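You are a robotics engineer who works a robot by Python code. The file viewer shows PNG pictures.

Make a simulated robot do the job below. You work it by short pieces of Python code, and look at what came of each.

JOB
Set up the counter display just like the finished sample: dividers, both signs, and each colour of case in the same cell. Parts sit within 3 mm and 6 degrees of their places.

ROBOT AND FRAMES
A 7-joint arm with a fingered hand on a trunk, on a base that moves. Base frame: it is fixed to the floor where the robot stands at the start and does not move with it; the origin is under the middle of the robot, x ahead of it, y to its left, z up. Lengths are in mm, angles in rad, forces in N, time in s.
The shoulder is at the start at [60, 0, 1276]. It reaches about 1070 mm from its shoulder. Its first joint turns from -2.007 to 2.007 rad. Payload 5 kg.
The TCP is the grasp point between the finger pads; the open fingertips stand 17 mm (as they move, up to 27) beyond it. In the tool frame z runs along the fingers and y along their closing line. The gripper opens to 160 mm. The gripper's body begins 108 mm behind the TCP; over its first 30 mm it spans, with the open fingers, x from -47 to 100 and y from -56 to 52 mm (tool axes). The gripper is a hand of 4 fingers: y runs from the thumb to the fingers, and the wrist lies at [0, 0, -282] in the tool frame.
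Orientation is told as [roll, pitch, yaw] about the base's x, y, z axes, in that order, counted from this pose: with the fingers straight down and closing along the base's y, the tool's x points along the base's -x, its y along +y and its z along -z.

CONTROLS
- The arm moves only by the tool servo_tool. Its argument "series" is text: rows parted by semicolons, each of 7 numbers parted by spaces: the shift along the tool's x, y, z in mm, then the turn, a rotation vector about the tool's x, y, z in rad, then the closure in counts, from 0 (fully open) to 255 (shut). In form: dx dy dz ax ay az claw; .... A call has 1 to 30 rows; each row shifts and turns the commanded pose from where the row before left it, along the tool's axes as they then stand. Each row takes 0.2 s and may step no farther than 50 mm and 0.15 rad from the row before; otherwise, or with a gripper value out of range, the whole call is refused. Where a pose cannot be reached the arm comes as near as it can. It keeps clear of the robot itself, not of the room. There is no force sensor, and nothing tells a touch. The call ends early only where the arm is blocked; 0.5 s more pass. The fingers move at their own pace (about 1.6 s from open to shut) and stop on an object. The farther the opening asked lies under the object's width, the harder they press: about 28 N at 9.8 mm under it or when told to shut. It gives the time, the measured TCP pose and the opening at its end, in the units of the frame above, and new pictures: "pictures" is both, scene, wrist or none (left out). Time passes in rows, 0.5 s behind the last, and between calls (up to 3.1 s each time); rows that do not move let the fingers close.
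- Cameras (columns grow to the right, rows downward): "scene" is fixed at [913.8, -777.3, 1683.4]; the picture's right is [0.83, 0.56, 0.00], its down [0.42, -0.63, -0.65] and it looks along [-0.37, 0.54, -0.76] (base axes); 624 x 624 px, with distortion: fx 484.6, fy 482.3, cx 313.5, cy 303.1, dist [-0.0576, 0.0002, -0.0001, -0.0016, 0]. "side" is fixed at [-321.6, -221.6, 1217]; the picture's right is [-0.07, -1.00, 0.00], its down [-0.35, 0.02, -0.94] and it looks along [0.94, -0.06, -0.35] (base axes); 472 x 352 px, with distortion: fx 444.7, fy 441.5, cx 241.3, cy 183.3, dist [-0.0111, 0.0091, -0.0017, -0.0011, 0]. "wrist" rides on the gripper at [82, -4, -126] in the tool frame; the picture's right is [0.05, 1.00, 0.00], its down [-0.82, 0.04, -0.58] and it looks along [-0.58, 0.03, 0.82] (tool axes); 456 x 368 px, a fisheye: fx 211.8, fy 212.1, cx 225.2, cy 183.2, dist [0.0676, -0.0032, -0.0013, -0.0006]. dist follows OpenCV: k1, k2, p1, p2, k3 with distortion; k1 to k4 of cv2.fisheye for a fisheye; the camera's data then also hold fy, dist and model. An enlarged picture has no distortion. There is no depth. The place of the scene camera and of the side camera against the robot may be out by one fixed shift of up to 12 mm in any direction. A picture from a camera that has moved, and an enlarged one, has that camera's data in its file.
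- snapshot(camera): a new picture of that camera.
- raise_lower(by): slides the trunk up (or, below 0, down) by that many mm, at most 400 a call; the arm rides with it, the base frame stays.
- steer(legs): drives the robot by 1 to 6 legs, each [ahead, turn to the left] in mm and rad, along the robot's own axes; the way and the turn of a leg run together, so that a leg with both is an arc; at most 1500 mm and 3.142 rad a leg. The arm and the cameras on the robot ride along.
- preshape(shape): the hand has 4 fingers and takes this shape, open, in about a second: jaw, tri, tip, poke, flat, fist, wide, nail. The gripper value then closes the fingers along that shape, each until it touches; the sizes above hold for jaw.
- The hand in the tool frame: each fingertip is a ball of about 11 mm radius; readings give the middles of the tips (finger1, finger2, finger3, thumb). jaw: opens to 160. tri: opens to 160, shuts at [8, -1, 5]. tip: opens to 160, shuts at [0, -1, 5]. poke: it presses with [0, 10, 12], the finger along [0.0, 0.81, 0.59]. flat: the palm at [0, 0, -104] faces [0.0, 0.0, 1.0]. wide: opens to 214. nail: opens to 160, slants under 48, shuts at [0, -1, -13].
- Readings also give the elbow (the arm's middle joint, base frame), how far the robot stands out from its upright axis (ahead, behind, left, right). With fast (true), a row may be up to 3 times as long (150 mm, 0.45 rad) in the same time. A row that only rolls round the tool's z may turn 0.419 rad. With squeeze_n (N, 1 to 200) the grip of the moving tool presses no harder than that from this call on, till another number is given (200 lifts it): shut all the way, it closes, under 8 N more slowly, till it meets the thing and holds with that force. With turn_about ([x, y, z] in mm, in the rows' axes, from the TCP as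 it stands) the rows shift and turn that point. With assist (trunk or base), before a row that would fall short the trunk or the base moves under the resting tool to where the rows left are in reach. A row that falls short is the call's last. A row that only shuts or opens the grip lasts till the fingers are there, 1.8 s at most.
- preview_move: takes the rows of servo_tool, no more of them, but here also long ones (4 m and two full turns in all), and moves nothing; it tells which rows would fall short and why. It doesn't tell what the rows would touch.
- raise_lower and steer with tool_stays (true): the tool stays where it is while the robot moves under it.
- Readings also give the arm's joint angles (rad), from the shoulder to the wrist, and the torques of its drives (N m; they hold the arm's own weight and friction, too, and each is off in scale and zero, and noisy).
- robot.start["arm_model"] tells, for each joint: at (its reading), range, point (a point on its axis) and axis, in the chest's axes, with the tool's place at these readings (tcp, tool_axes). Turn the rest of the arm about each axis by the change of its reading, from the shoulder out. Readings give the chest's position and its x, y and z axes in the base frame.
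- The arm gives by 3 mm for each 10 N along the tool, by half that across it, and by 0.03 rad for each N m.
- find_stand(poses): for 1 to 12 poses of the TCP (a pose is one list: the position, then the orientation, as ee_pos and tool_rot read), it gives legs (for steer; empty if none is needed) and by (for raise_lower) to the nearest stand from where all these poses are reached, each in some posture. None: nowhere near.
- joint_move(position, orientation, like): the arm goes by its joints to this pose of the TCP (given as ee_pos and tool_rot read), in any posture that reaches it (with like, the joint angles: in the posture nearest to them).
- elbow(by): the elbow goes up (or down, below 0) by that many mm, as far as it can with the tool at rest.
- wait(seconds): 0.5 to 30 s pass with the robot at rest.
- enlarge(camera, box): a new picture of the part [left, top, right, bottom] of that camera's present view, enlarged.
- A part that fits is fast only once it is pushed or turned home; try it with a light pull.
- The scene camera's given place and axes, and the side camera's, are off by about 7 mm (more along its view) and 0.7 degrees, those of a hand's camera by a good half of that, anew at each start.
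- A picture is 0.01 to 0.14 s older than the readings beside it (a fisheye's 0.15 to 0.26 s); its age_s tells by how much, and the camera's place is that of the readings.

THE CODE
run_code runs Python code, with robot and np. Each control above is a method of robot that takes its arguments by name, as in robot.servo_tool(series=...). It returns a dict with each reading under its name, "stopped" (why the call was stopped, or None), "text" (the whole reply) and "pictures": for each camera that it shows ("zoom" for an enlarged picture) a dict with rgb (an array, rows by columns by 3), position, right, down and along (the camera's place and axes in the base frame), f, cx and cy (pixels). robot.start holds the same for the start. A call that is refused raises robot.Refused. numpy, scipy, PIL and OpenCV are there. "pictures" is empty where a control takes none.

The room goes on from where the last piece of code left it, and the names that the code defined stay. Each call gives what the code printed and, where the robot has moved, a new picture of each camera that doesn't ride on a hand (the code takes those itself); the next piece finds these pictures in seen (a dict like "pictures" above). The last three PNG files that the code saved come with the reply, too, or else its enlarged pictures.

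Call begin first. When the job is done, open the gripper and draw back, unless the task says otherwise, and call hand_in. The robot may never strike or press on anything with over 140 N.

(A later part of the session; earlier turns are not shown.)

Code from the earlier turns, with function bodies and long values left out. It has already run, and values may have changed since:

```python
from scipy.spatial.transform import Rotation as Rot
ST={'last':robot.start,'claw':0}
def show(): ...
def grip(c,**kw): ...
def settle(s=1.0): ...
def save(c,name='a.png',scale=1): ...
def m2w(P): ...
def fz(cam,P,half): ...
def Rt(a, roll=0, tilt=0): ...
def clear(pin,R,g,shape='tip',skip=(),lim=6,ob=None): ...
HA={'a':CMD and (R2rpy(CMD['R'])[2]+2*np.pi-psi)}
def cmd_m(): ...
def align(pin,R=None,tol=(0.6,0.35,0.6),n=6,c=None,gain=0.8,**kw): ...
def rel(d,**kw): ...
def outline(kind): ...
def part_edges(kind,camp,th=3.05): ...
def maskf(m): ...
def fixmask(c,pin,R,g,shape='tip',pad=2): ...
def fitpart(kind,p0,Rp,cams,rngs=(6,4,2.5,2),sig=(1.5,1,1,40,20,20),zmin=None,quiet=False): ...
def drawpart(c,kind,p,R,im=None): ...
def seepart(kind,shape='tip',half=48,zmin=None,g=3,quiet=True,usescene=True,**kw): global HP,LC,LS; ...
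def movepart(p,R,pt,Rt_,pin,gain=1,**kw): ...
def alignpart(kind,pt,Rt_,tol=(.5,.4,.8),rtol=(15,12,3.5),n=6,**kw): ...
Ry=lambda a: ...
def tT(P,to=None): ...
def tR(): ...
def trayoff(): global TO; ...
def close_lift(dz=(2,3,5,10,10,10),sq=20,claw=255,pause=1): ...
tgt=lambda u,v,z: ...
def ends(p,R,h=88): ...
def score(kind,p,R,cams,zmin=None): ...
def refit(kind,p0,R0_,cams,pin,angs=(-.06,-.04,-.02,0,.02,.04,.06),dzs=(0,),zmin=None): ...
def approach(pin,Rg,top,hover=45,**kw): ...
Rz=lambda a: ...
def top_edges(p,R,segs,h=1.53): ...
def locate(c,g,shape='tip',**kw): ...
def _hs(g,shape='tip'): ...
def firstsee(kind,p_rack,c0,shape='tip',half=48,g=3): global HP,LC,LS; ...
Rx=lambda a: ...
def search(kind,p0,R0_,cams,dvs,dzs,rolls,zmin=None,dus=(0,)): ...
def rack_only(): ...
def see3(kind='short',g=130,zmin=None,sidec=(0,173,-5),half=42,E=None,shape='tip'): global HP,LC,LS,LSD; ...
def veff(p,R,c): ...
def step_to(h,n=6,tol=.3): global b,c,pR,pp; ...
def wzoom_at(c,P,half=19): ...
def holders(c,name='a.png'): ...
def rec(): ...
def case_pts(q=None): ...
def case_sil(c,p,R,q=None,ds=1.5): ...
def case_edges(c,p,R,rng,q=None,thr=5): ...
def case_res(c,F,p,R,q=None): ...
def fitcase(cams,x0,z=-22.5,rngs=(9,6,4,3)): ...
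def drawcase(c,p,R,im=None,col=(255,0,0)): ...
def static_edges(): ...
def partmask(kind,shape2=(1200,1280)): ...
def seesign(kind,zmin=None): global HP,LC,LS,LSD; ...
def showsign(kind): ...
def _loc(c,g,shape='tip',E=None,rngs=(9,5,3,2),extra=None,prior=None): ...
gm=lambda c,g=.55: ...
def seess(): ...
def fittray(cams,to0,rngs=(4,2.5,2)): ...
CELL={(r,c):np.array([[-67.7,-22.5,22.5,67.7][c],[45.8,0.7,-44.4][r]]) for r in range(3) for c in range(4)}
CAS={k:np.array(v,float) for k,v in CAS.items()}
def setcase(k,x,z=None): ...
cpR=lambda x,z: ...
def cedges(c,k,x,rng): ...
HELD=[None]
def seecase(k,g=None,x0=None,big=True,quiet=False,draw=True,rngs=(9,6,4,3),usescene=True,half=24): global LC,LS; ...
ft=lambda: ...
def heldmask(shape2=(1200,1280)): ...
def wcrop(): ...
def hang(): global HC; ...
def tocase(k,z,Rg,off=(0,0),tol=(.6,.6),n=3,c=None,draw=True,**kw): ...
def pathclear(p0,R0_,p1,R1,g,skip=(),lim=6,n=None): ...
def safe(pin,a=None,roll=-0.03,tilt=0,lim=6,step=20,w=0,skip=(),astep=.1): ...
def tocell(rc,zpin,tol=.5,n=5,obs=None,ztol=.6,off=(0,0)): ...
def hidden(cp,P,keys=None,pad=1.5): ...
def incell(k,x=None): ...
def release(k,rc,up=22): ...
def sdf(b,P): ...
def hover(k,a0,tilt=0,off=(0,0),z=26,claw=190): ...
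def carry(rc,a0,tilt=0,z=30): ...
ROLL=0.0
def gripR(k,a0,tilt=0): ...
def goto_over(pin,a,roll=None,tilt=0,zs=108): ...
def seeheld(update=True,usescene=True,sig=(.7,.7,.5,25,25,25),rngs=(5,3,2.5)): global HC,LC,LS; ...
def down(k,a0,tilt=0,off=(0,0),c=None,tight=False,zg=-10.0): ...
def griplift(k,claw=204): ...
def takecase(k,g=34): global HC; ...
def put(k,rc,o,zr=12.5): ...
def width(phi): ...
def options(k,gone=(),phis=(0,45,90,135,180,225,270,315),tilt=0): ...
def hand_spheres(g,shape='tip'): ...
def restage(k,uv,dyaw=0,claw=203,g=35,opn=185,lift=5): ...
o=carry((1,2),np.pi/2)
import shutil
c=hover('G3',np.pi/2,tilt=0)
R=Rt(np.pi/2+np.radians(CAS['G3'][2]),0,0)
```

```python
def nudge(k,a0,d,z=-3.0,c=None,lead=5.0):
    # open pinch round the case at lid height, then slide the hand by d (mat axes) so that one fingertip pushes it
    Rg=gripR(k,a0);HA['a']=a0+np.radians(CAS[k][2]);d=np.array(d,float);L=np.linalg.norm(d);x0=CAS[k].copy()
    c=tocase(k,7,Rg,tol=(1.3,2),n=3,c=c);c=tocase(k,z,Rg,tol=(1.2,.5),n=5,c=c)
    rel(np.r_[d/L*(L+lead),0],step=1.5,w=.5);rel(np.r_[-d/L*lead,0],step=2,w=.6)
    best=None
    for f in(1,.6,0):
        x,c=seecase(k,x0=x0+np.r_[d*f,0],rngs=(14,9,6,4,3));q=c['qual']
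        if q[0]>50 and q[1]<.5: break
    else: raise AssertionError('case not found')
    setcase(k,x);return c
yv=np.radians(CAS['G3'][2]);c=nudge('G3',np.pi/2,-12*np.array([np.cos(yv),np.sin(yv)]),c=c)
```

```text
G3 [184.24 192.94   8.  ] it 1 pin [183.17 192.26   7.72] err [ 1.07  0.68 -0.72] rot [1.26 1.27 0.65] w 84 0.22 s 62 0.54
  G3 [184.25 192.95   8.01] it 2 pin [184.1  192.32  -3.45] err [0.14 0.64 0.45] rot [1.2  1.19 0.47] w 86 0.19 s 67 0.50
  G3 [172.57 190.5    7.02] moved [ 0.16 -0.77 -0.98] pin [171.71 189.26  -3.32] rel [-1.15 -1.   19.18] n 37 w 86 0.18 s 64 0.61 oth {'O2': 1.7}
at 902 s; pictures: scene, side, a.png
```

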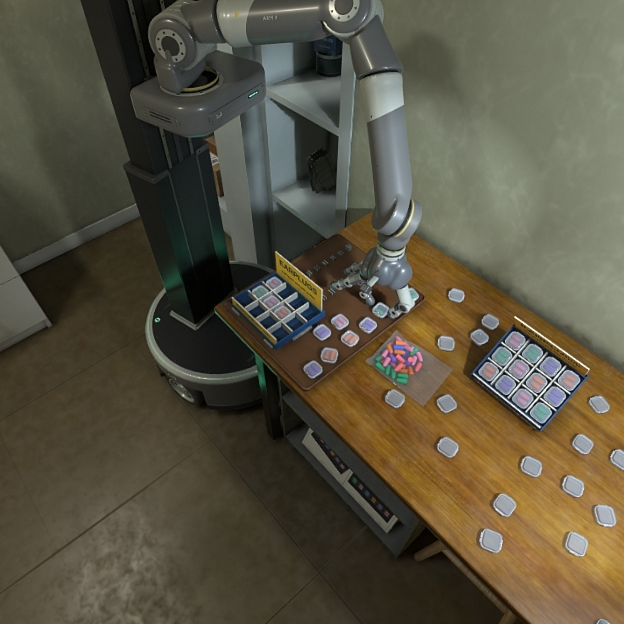

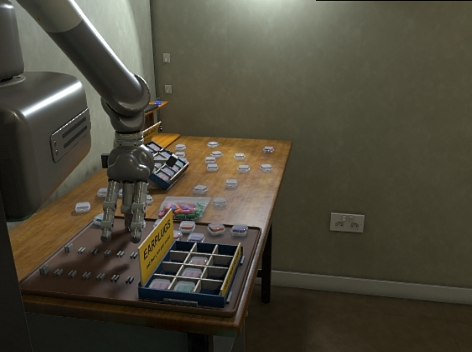

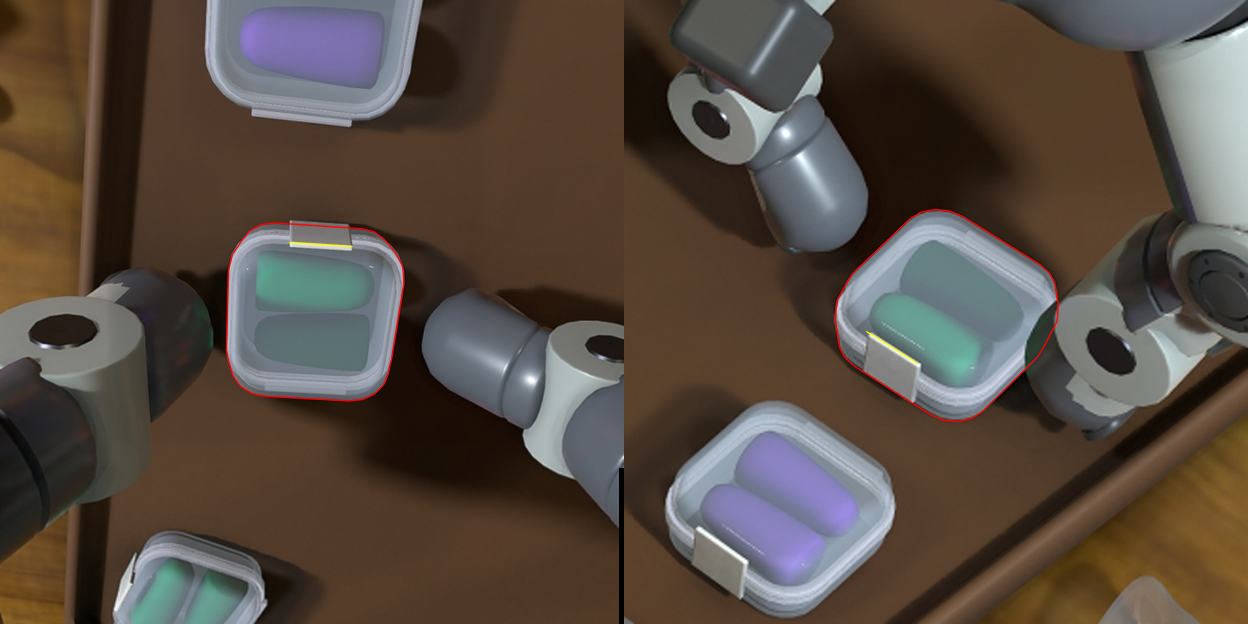

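```python
x=CAS['G3']
for tl in(-0.22,-0.26,-0.3):
    R=Rt(np.pi/2,0,tl);T_=tgt(*CELL[0,1],0)
    print(tl,'cell',clear(np.r_[T_[:2],13],R,34,'tip2',lim=12))
    print('   path',pathclear(np.r_[T_[:2],108],R,np.r_[T_[:2],30],R,34,lim=12))
    for du in(0,-10,-20,-30):
        R=gripR('G3',np.pi/2,tl);print('   pick',du,clear(np.r_[x[0]+du,x[1],-9.5],R,40,'tip2',skip=('G3','table'),lim=4))
```

```text
-0.22 cell {'S0': (2.1, 'thumb'), 'S-45': (1.7, 'fingernail'), 'bs': (5.3, 'crept'), 'P2': (3.6, 'fingernail')}
   path {}
   pick 0 {'mat': (-1.1, 'thumbnail'), 'rimR': (0.5, 'thumbnail'), 'h1+1': (3.2, 'crept')}
   pick -10 {'mat': (-1.1, 'thumbnail'), 'h1+1': (-1.1, 'crept')}
   pick -20 {'mat': (-1.1, 'thumbnail'), 'h1+1': (-1.1, 'crept')}
   pick -30 {'mat': (-1.1, 'thumbnail'), 'h1+1': (-0.8, 'crept')}
-0.26 cell {'S0': (2.1, 'thumb'), 'S-45': (1.7, 'fingernail'), 'bs': (7.1, 'crept'), 'P2': (3.6, 'fingernail')}
   path {}
   pick 0 {'mat': (-1.1, 'thumbnail'), 'rimR': (0.5, 'thumbnail'), 'h1+1': (2.4, 'crept')}
   pick -10 {'mat': (-1.1, 'thumbnail'), 'h1+1': (-2.4, 'crept')}
   pick -20 {'mat': (-1.1, 'thumbnail'), 'h1+1': (-2.4, 'crept')}
   pick -30 {'mat': (-1.1, 'thumbnail'), 'h1+1': (-2.0, 'crept')}
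-0.3 cell {'S0': (2.1, 'thumb'), 'S-45': (1.7, 'fingernail'), 'bs': (9.0, 'crept'), 'P2': (3.7, 'fingernail')}
   path {}
   pick 0 {'mat': (-1.1, 'thumbnail'), 'rimR': (0.5, 'thumbnail'), 'h1+1': (1.6, 'crept')}
   pick -10 {'mat': (-1.1, 'thumbnail'), 'h1+1': (-3.6, 'crept')}
   pick -20 {'mat': (-1.1, 'thumbnail'), 'h1+1': (-3.6, 'crept')}
   pick -30 {'mat': (-1.1, 'thumbnail'), 'h1+1': (-3.2, 'crept')}
at 902 s; pictures: none, as the robot has not moved
```

```python
def down(k,a0,tilt=0,off=(0,0),c=None,tight=False,zg=-10.0):
    Rg=gripR(k,a0,tilt);HA['a']=a0+np.radians(CAS[k][2]);x=CAS[k];pin=np.array([x[0]+off[0],x[1]+off[1],zg])
    print(' clearance',clear(pin,Rg,ST['last']['opening'],skip=('mat','table'),lim=3),'crept',clear(pin,Rg,34,'tip2',skip=('mat','table',k),lim=1))
    if c is None or c['pin'][2]>5: c=tocase(k,7,Rg,off,tol=(1.3,2),n=3,c=c)
    if tight: c=tocase(k,-2.5,Rg,off,tol=(.8,1.2),n=3,c=c)
    c=tocase(k,zg+1.7,Rg,off,tol=(.7,.8),n=5,c=c);o0=cmd_m()[0][2]-c['pin'][2]
    for i in range(4):
        dz=zg-c['pin'][2]
        if dz>-.35 or o0-(cmd_m()[0][2]-c['pin'][2])>1.1: break
        rel([0,0,max(dz*.8,-1.2)-.1],w=.6);x,c=seecase(k,quiet=True);print('  z %.2f cmd %.2f'%(c['pin'][2],cmd_m()[0][2]))
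    print('  at',c['pin'],'case',x);return c
def griplift(k,claw=206):
    grip(claw,squeeze_n=2);settle(.8);ft();c=takecase(k);rel([0,0,7],step=2,w=.5);h=hang();settle(1.5);h2=hang()
    assert np.linalg.norm(HC[0])<15.2 and abs(h2-h)<.5,'grip'
rel([0,0,18],step=5,w=0);x=CAS['G3'];safe([x[0]-.5,x[1],15],np.pi/2+np.radians(x[2]),0,-0.25,lim=2,w=.6)
c=down('G3',np.pi/2,tilt=-0.25,off=(-.5,0),tight=True,zg=-9.6);save(fz('side',m2w([110,170,-10]),40),'b.png',2)
```

```text
clearance {'rimR': (-0.2, 'thumbnail')} crept {}
  G3 [172.55 190.61   6.87] it 2 pin [171.67 190.21   6.88] err [0.38 0.4  0.12] rot [-2.85 -1.02  3.21] w 84 0.23 s 57 0.58
  G3 [172.52 190.62   7.12] it 2 pin [172.71 190.55  -2.09] err [-0.69  0.08 -0.41] rot [-3.06 -1.29  2.99] w 84 0.20 s 55 0.58
  G3 [172.46 190.67   7.06] it 2 pin [172.01 190.89  -8.4 ] err [-0.05 -0.22  0.5 ] rot [-3.33 -1.9   2.5 ] w 84 0.25 s 45 0.64
  z -8.41 cmd -8.93
  z -8.46 cmd -9.98
  at [172.66 190.43  -8.46] case [172.42 190.67   7.07]
at 915 s; pictures: scene, side, a.png, b.png
```

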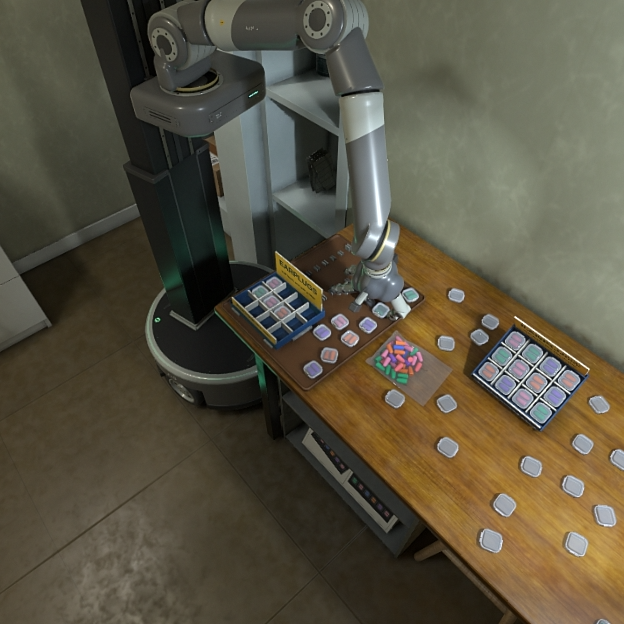

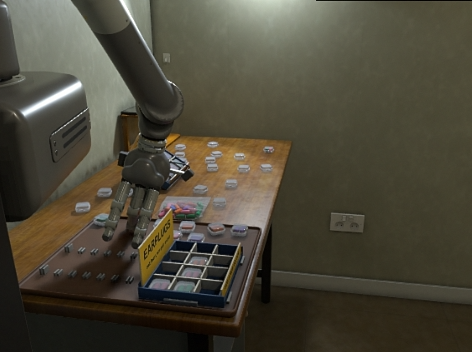

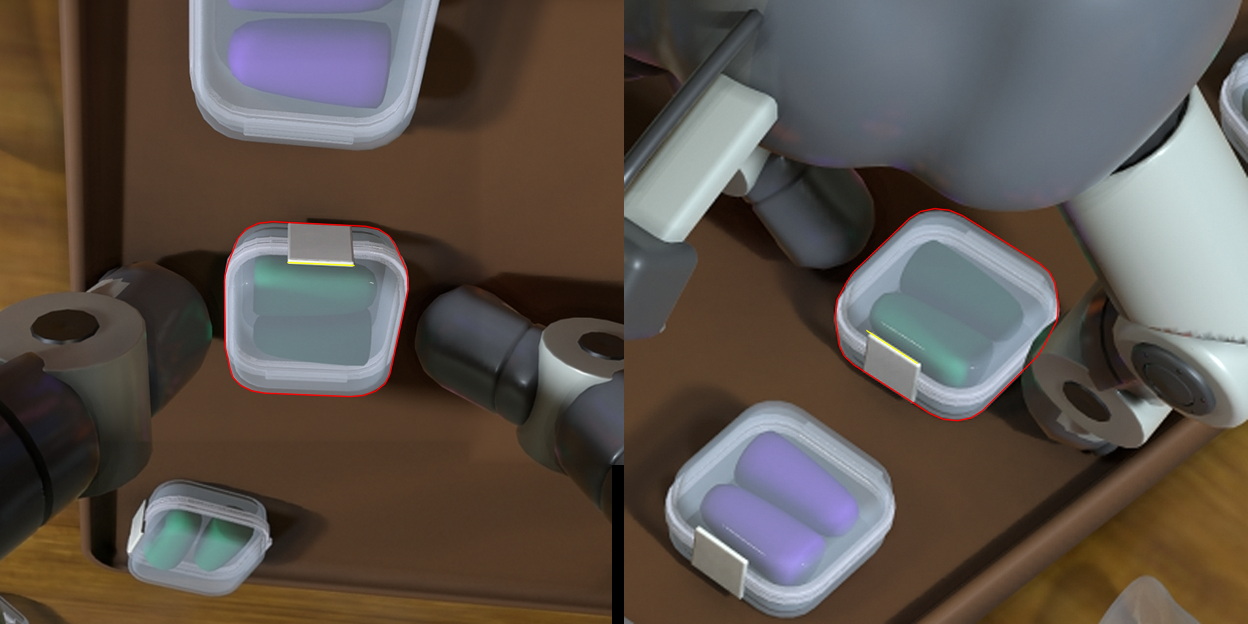

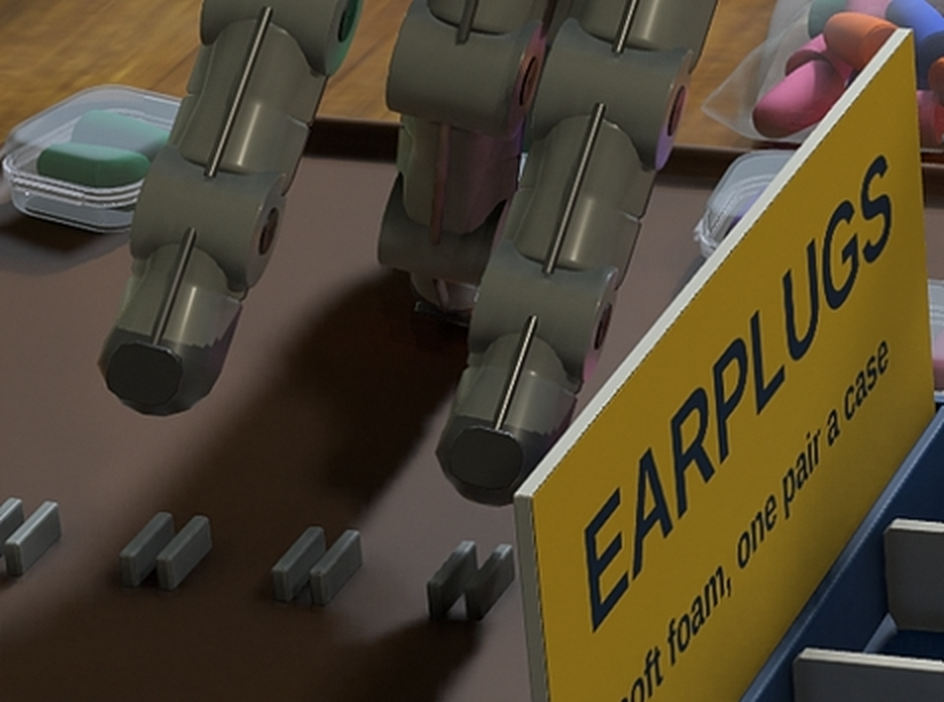

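```python
rel([0,0,1.5],w=.5)
grip(206,squeeze_n=2);settle(.8);ft();c=takecase('G3');print(HC[0],(c['R']@HC[0]));rel([0,0,7],step=2,w=.5);hang();settle(2);hang();print(c['R']@HC[0])
rel([0,0,4],step=4,w=0);rel([0,18,0],step=18,w=0);rel([0,-18,0],step=18,w=0);rel([0,0,15],step=15,w=0);rel([0,0,-15],step=15,w=.6);hang();print(c['R']@HC[0]);save(wcrop(),'a.png')
```

```text
206 t 917.9 open 33.4 [[30.1, 115.4, -7.1], [0.6, 26.5, 5.9], [-29.7, 115.9, -7.8], [-0.2, -29.3, 3.8]]
  G3 [172.29 190.71   6.95] moved [-0.17  0.04 -0.12] pin [172.35 190.63  -8.33] rel [ 3.41 -0.02 13.76] n 25 w 51 0.60 s 32 0.46 oth {}
[ 3.41 -0.02 13.76] [ -0.05   0.08 -14.17]
t 919.7 hang [ 3.51 -0.28 13.88] rot° [-0.77 -1.12  7.1 ] 51 0.54 open 33.4 spare 115.4
t 921.7 hang [ 3.61 -0.32 13.75] rot° [-1.14 -1.37  7.03] 51 0.43 open 33.4 spare 115.4
[  0.28  -0.07 -14.21]
t 925.6 hang [ 3.7  -0.35 13.65] rot° [-1.42 -1.46  6.94] 51 0.37 open 33.4 spare 115.4
[  0.32  -0.18 -14.14]
at 926 s; pictures: scene, side, a.png
```

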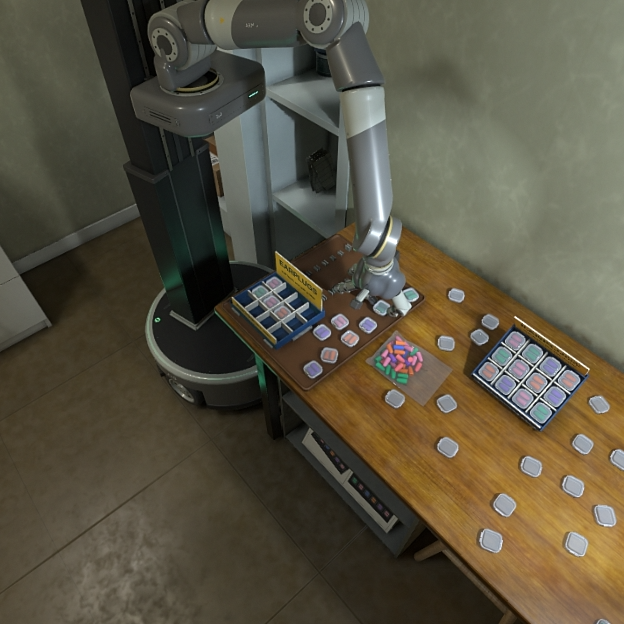

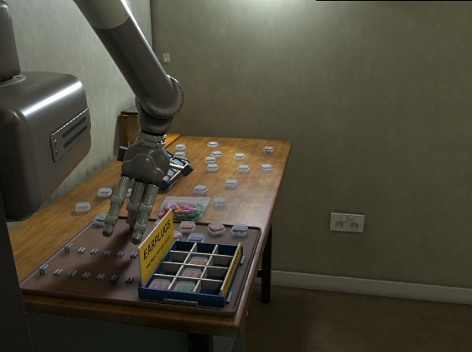

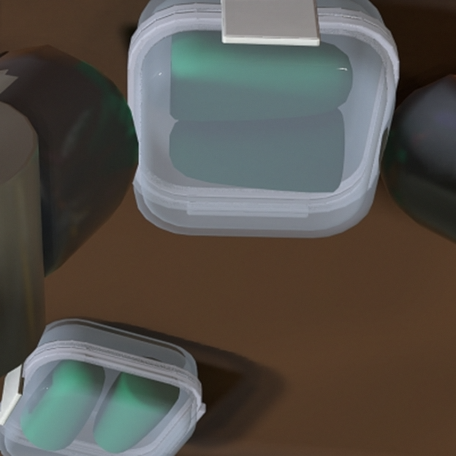

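```python
o=carry((0,1),np.pi/2,tilt=-0.25,z=34);print(clear(np.r_[tgt(*CELL[0,1],0)[:2],13.5],o[2]['R'],34,lim=12));show()
save(fz('side',m2w([-90,60,50]),60),'b.png',2)
```

```text
tray offset [-0.55  0.75 -0.4 ]
 held [-23.37  46.51  19.55] rot° [-1.92 -0.65 -0.15] pin [-23.94  47.    33.82] d [ 0.2  -0.26 -0.13 -5.19 20.5   4.91] n 435 0.22 [(59, 0.33), (22, 0.71)]
{'S0': (2.6, 'thumb'), 'S-45': (1.8, 'fingernail'), 'bs': (6.8, 'crept'), 'P2': (4.0, 'fingernail')}
t 932.5 pos [414.2, -141.3, 820.2] rot [-0.001, -0.248, 1.323] open 31.8 q [0.23, 0.949, -0.328, 2.166, 1.239, 0.6, 1.424]
at 933 s; pictures: scene, side, a.png, b.png
```

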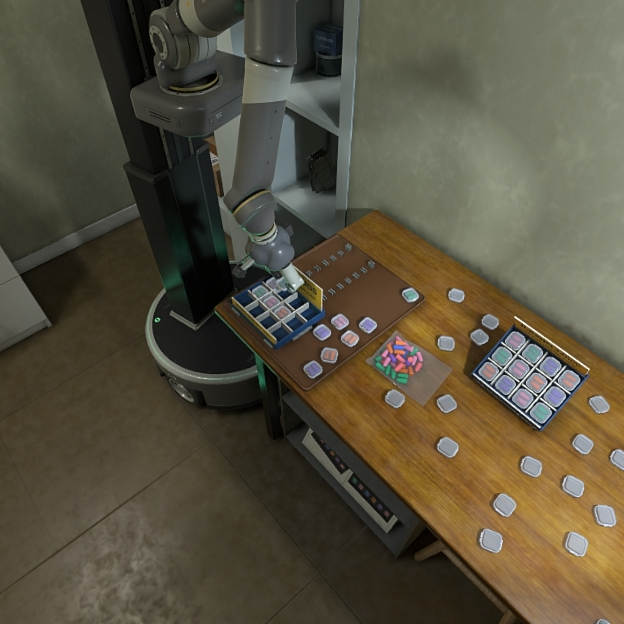

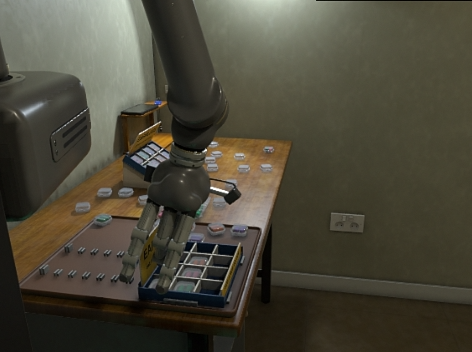

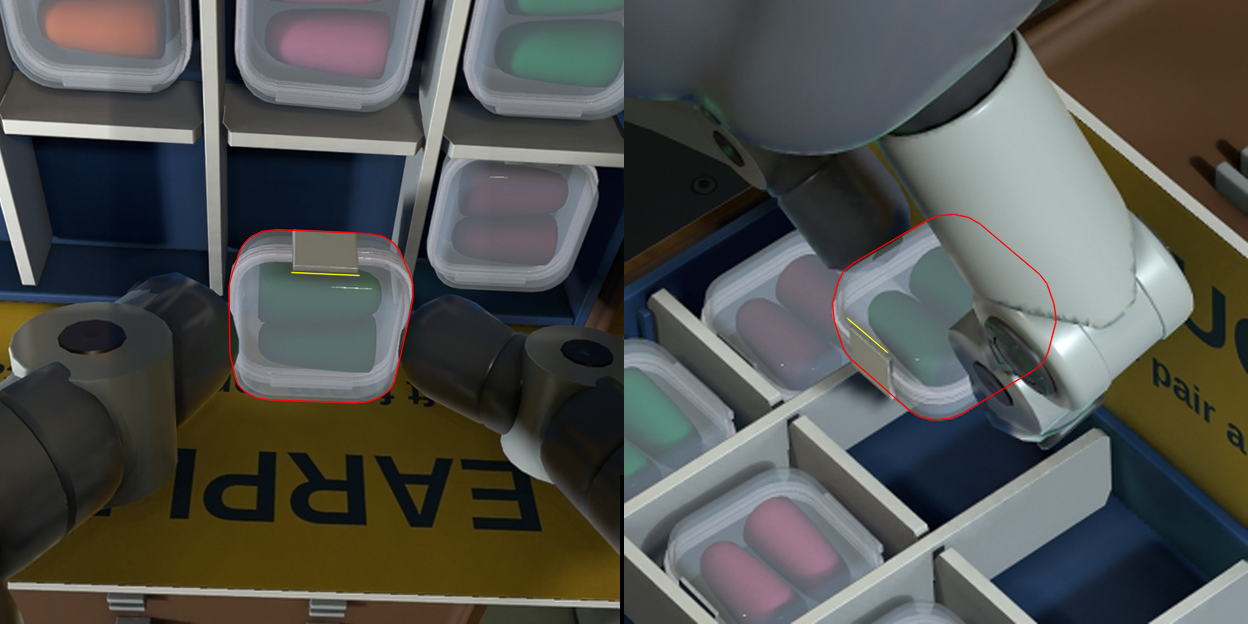

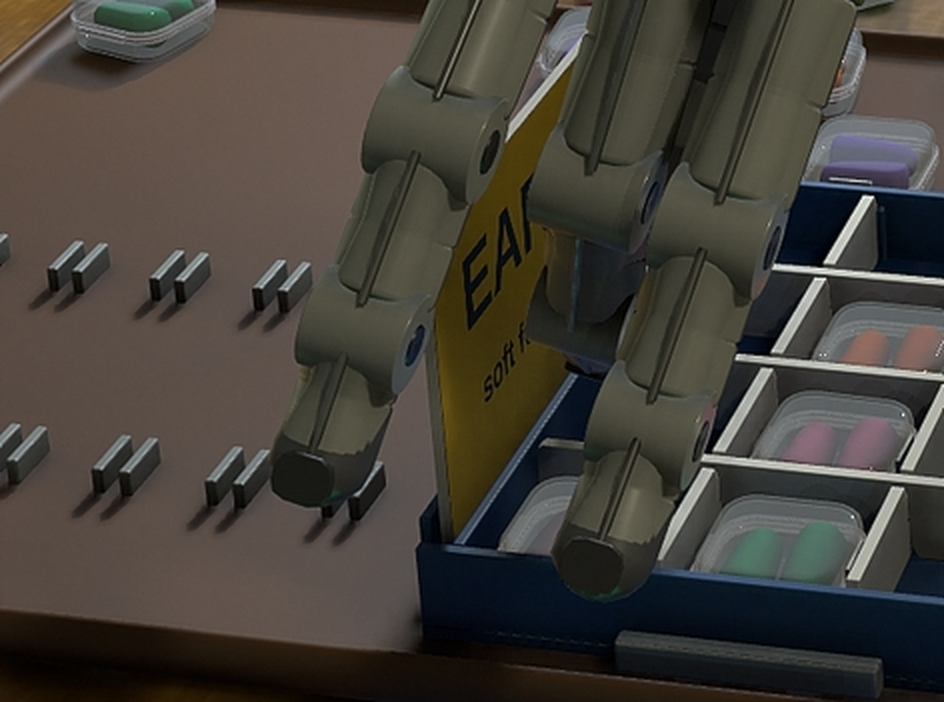

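```python
o=tocell((0,1),20,tol=1.2,ztol=1.5,obs=o);o=tocell((0,1),13.8,obs=o,n=6,tol=.75,ztol=1.0)
save(fz('side',m2w([-90,60,50]),60),'b.png',2)
c=release('G3',(0,1))
```

```text
held [-24.01  44.89   6.01] rot° [-2.17 -0.4   0.03] pin [-24.55  45.49  20.2 ] d [-0.02 -0.1   0.07 -4.17  4.18  3.25] n 383 0.26 [(60, 0.27)]
 held [-23.25  45.64   4.97] rot° [-2.26 -0.36  0.04] pin [-23.79  46.29  19.11] d [-0.   -0.07  0.06 -1.85  0.49  0.04] n 383 0.29 [(60, 0.27)]
  cell err [0.27 0.61 0.89] rot° [ 0.    0.37 -0.06]
 held [-23.89  47.44   1.3 ] rot° [-2.7  -0.39  0.04] pin [-24.43  48.23  15.41] d [ 0.   -0.04  0.03 -1.47  0.37  0.2 ] n 395 0.36 [(60, 0.28)]
 held [-22.47  46.28   0.26] rot° [-2.78 -0.4  -0.04] pin [-23.01  47.13  14.31] d [ 0.   -0.06  0.05 -1.58 -0.78 -1.63] n 387 0.29 [(60, 0.27)]
  cell err [-0.5  -0.11 -0.51] rot° [0.   0.41 0.02]
  G3 [-22.93  47.01  -0.14] moved [ 0.1   0.45 -0.14] pin [-23.53  47.48  34.52] rel [13.72 -0.57 52.25] n 489 w 50 0.22 s 26 0.26 oth {}
IN CELL G3 (0, 1) [ 0.1   0.45 -0.11]
at 942 s; pictures: scene, side, b.png, a.png
```

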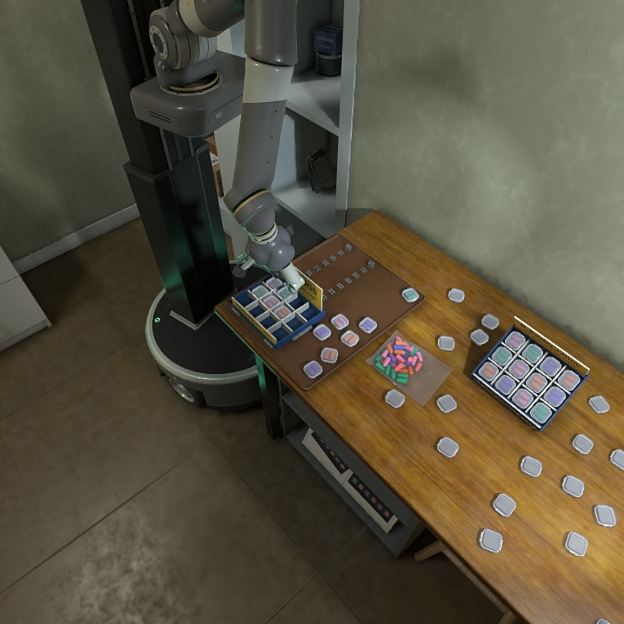

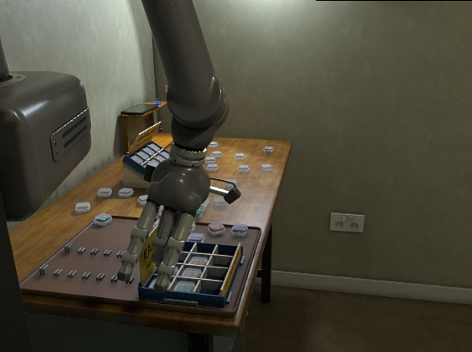

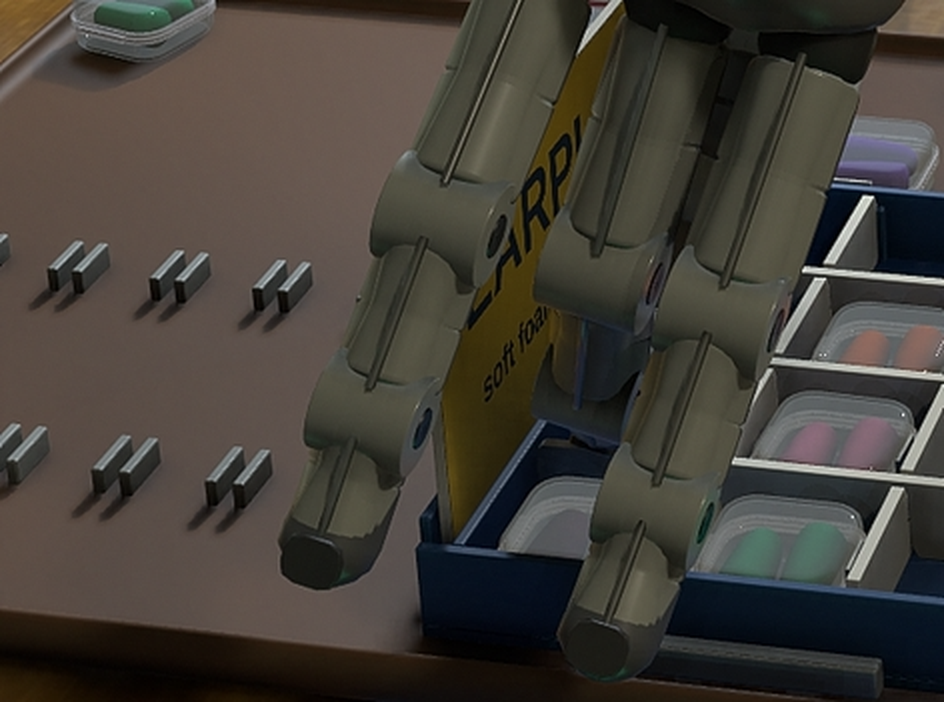

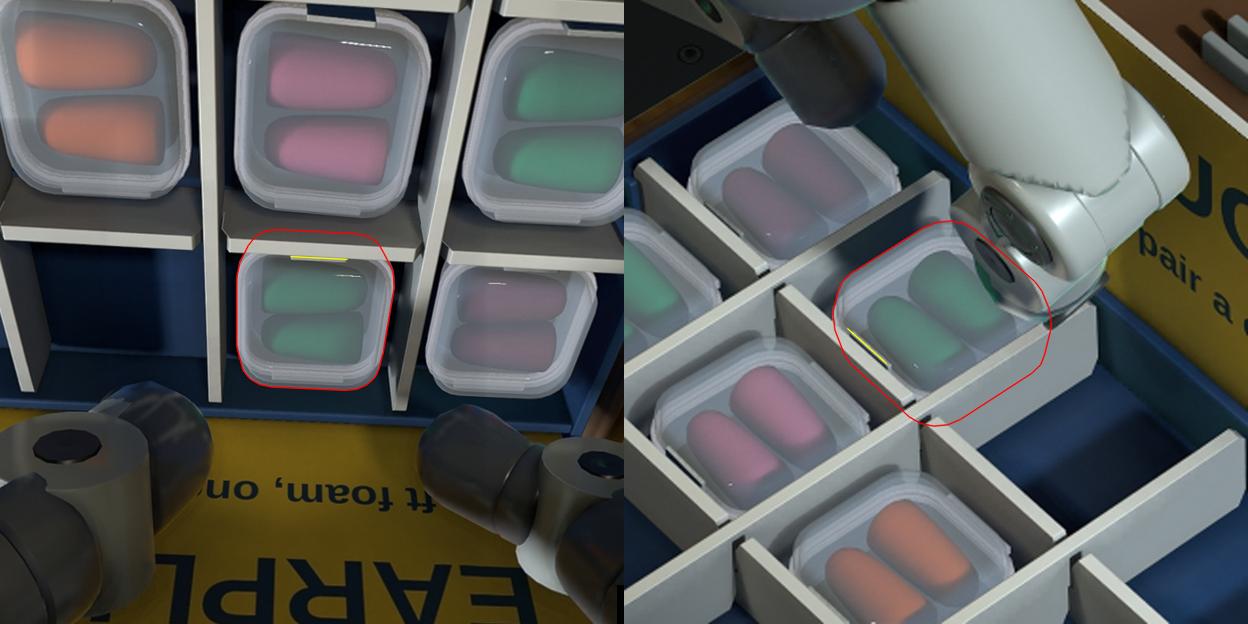

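```python
x=CAS['V2'];yv=np.radians(x[2]);R=gripR('V2',np.pi/2);d=-13*np.array([np.cos(yv),np.sin(yv)])
print(pathclear(np.r_[x[:2],-3],R,np.r_[x[:2]+d*18/13,-3],R,40,skip=('V2',),lim=6),clear(np.r_[x[:2]+d,-10],R,40,'tip2',skip=('V2','mat','table'),lim=6))
c=hover('V2',np.pi/2);c=nudge('V2',np.pi/2,d,c=c);c=down('V2',np.pi/2,c=c)
```

```text
{'mat': (5.8, 'fingernail'), 'rimR': (-0.4, 'thumbnail'), 'bag': (0.1, 'thumb'), 'wro': (5.1, 'spare+30')} {'wro': (3.7, 'spare+30'), 'rimR': (1.5, 'thumbnail'), 'h1+1': (5.7, 'crept')}
  V2 [184.26 132.88   4.97] moved [0.02 0.05 0.29] pin [181.81 130.76  26.73] rel [-2.05 -2.33 49.24] n 65 w 85 0.22 s 68 1.01 oth {}
  V2 [184.2  132.9    4.99] it 1 pin [184.19 132.53   6.76] err [0.01 0.38 0.24] rot [-1.1   0.53  2.91] w 86 0.18 s 60 1.16
  V2 [184.2  132.92   4.96] it 1 pin [183.11 132.73  -2.79] err [ 1.09  0.19 -0.21] rot [-1.2  -0.87  2.39] w 77 0.21 s 60 1.04
  V2 [171.85 131.56   5.72] moved [ 0.55 -0.27  0.76] pin [170.79 132.68  -4.44] rel [ 1.22 -0.96 18.06] n 32 w 78 0.22 s 60 1.03 oth {}
 clearance {'wro': (1.3, 'spare+30'), 'rimR': (1.2, 'thumbnail'), 'V2': (2.2, 'finger')} crept {}
  V2 [171.81 131.6    5.69] it 1 pin [171.51 131.1   -8.05] err [ 0.29  0.5  -0.25] rot [-0.75 -0.36  6.45] w 80 0.20 s 51 0.72
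  z -9.25 cmd -8.64
  z -9.75 cmd -9.34
  at [171.82 131.18  -9.75] case [171.8  131.58   5.67]
at 960 s; pictures: scene, side, a.png
```

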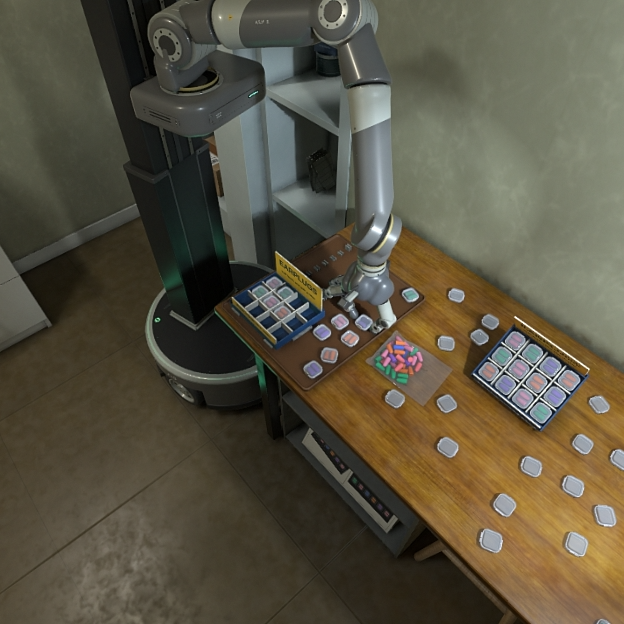

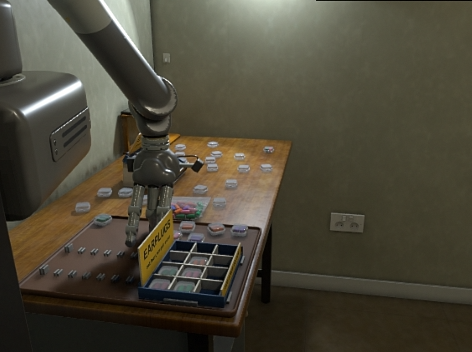

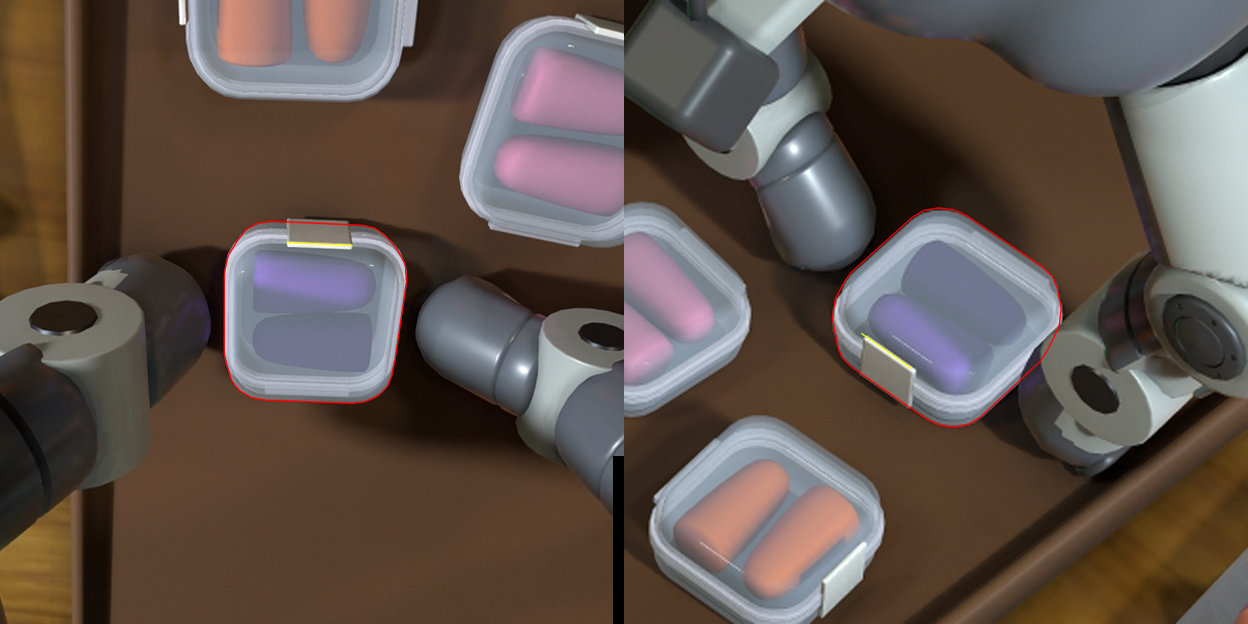

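```python
griplift('V2');rel([0,28,4],step=7,w=0);o=carry((2,1),np.pi/2);print(clear(np.r_[tgt(*CELL[2,1],0)[:2],12],o[2]['R'],34,lim=12))
```

```text
206 t 962.0 open 33.8 [[30.3, 114.4, -6.6], [0.8, 26.7, 5.7], [-30.2, 116.1, -7.8], [0.5, -29.6, 3.6]]
  V2 [171.89 131.64   5.96] moved [0.08 0.04 0.27] pin [171.72 131.2  -10.19] rel [-0.4  -0.24 12.31] n 5 w 57 0.34 s 40 0.63 oth {}
t 963.6 hang [-0.36  0.05 12.45] rot° [1.11 0.29 6.07] 57 0.30 open 33.9 spare 114.4
t 965.1 hang [-0.36  0.06 12.41] rot° [1.54 0.38 6.04] 57 0.25 open 33.9 spare 114.4
tray offset [-0.57  0.75 -0.27]
 held [-23.81 -43.52  17.54] rot° [ 2.02 -0.15  0.5 ] pin [-23.7  -43.91  29.74] d [-0.03  0.01  0.21  7.46 -6.03  7.48] n 294 0.18 [(55, 0.37), (23, 0.64)]
{'L2': (11.3, 'thumb'), 'S0': (1.1, 'thumb'), 'S-45': (0.9, 'finger')}
at 974 s; pictures: scene, side, a.png
```

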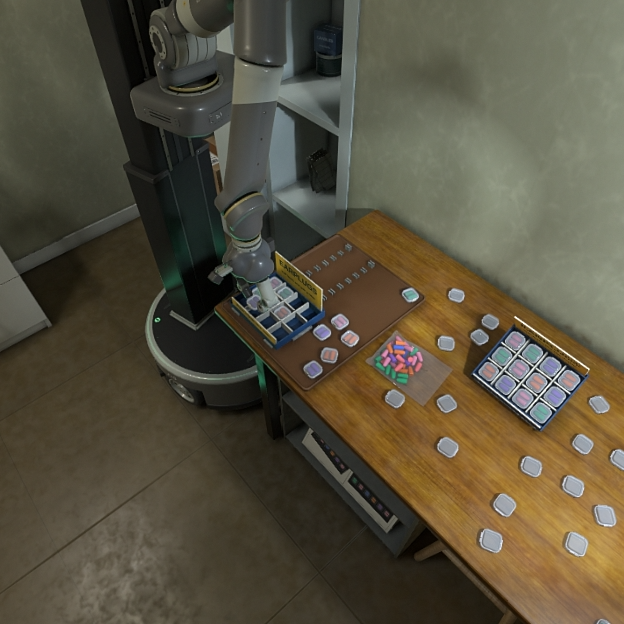

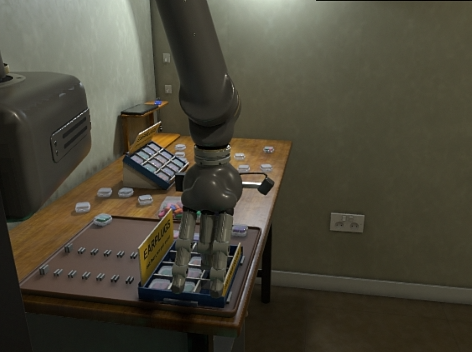

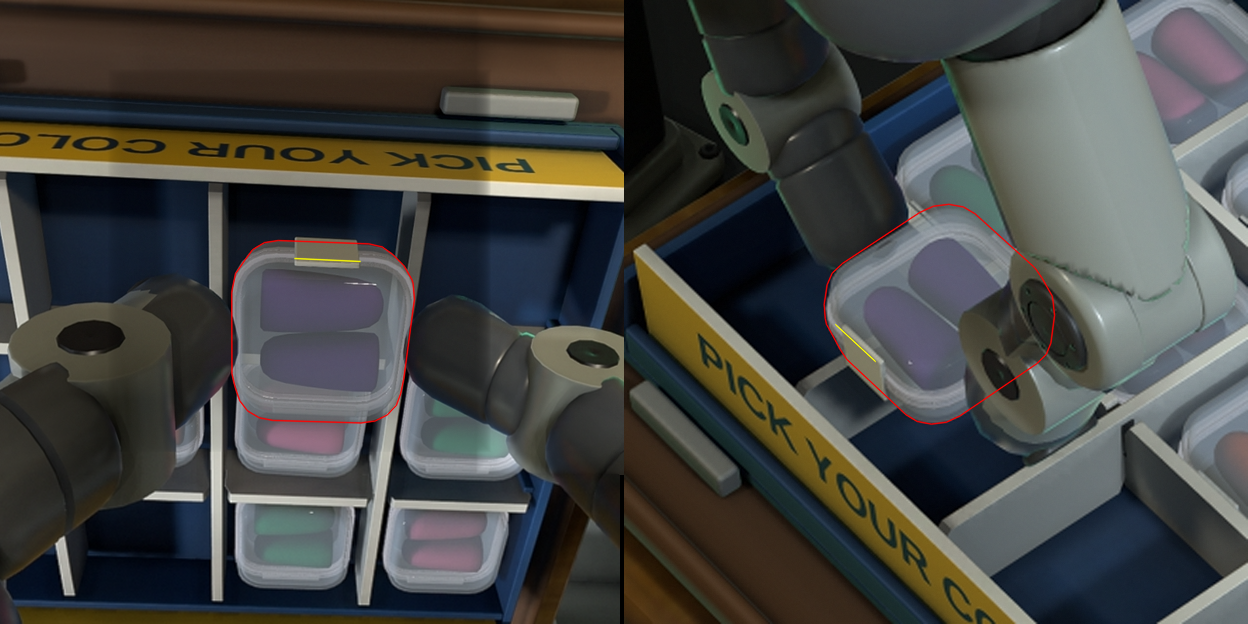

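```python
c=put('V2',(2,1),o)
options('O2',phis=(0,180));options('O3',phis=(0,180),gone=('O2',));options('P3',gone=('O2',));options('V1',gone=('O2','P3','O3'),phis=(0,180))
```

```text
held [-24.61 -43.78   5.7 ] rot° [ 2.11 -0.46  0.08] pin [-24.6  -44.22  18.17] d [ 0.09  0.04 -0.27  1.47 -5.05 -7.17] n 297 0.21 [(51, 0.43)]
 held [-23.43 -43.8    6.88] rot° [ 2.43 -0.29 -0.09] pin [-23.41 -44.29  19.37] d [-0.01  0.05 -0.02  5.41  2.92 -2.99] n 302 0.21 [(54, 0.37)]
  cell err [ 0.39  0.5  -0.37] rot° [0.   0.29 0.07]
 held [-23.54 -43.45  -0.5 ] rot° [ 2.55  0.08 -0.07] pin [-23.45 -43.96  12.05] d [-0.07  0.02 -0.06  2.13  6.32  0.33] n 305 0.23 [(57, 0.36)]
  cell err [0.45 0.16 0.45] rot° [-0.   -0.08  0.05]
  V2 [-23.83 -43.61   0.55] moved [-0.75  0.03  0.55] pin [-23.37 -43.2   33.64] rel [ 0.51  0.37 53.14] n 358 w 47 0.21 s 24 0.83 oth {'V1': 1.3}
IN CELL V2 (2, 1) [-0.75  0.03  0.57]
O2 96.0 
   0:(-1.2, 'V3', 'crept', -1.5)
   180:(3.0, 'O3', 'thumb', 1.5)
O3 126.0 
   0:(0.1, 'V3', 'finger', -1.5)
   180:(-5.9, 'wr', 'crept', -1.5)
P3 -4.0 
   0:(-11.0, 'wri', 'crept', -1.5)
   45:(-12.2, 'bs', 'crept', 1.5)
   90:(-8.0, 'wr', 'crept', -1.5)
   135:(-4.4, 'O3', 'crept', 1.5)
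   180:(-19.2, 'bag', 'crept', -1.5)
   225:(-12.9, 'bag', 'crept', -1.5)
   270:(-7.7, 'V1', 'thumb', 1.5)
   315:(6.2, 'V1', 'thumb', 1.5)
V1 -90.0 
   0:(9, '', '', 1.5)
   180:(-4.9, 'wr', 'crept', 1.5)
at 982 s; pictures: scene, side, a.png
```

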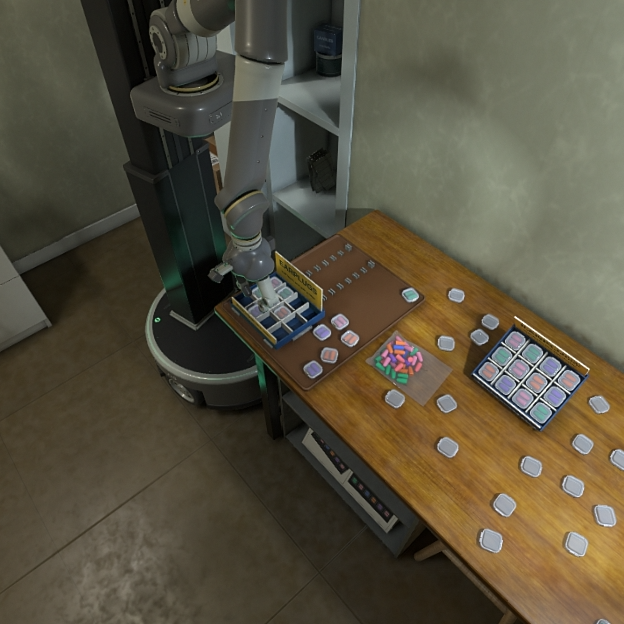

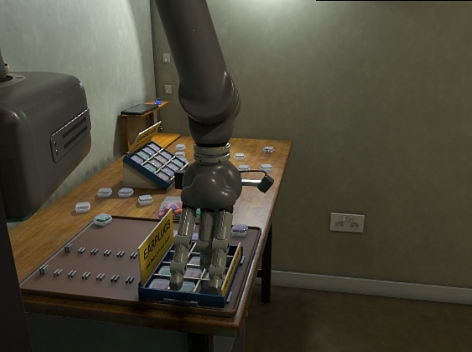

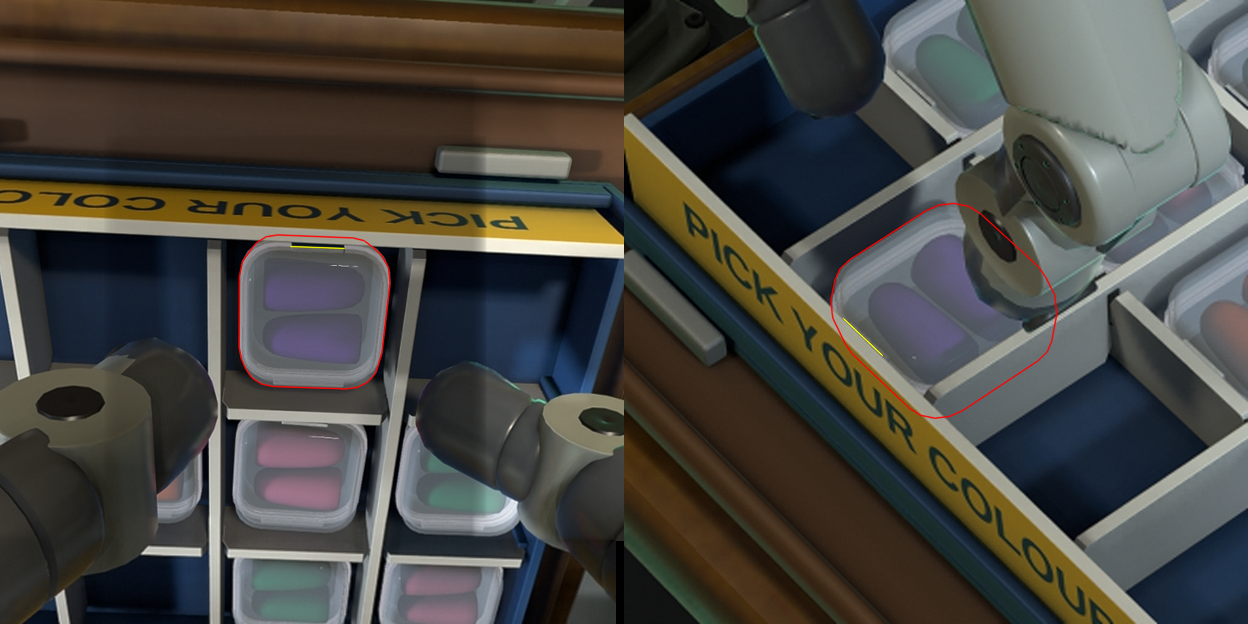

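```python
R=gripR('O2',1.5*np.pi);off=tuple(R[:2,1]*.7)
c=hover('O2',1.5*np.pi,off=off);show();c=down('O2',1.5*np.pi,off=off,c=c,tight=True);griplift('O2')
```

```text
O2 [184.31  72.26  96.53] moved [0.24 0.   0.07] pin [182.31  71.92  23.74] rel [-2.08 -0.   46.23] n 70 w 86 0.21 s 63 0.61 oth {}
t 997.7 pos [620.5, -164.8, 810.1] rot [0.002, 0.003, -0.138] open 40.8 q [0.543, 1.131, 0.349, 1.548, -0.775, 0.667, -1.468]
 clearance {'O2': (2.4, 'thumb'), 'O3': (1.9, 'thumb')} crept {}
  O2 [184.32  72.24  96.56] it 1 pin [183.81  72.24   8.96] err [ 0.43  0.7  -1.96] rot [-3.49 -0.83  4.74] w 86 0.23 s 55 0.50
  O2 [184.31  72.25  96.53] it 1 pin [183.56  72.8   -3.39] err [0.67 0.15 0.89] rot [-3.5  -0.26  4.32] w 86 0.23 s 52 0.33
  O2 [184.25  72.31  96.54] it 1 pin [183.53  72.89  -8.42] err [0.64 0.11 0.12] rot [-3.55 -0.25  3.22] w 80 0.22 s 43 0.66
  z -9.63 cmd -8.40
  z -9.71 cmd -8.80
  at [183.64  72.87  -9.71] case [184.24  72.36  96.58]
206 t 1006.4 open 33.2 [[30.9, 114.3, -4.8], [0.2, 27.2, 6.2], [-29.1, 117.9, -8.4], [-0.3, -28.2, 3.7]]
  O2 [184.17  73.55  96.18] moved [-0.08  1.24 -0.36] pin [183.69  72.93  -9.91] rel [-0.56  0.53 12.59] n 38 w 58 0.23 s 36 0.51 oth {'V3': 1.8}
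t 1008.2 hang [-0.52  0.51 12.6 ] rot° [-0.16 -0.04 96.3 ] 56 0.22 open 33.2 spare 114.3
t 1009.7 hang [-0.49  0.51 12.56] rot° [-0.25 -0.03 96.28] 56 0.22 open 33.2 spare 114.3
at 1010 s; pictures: scene, side, a.png
```

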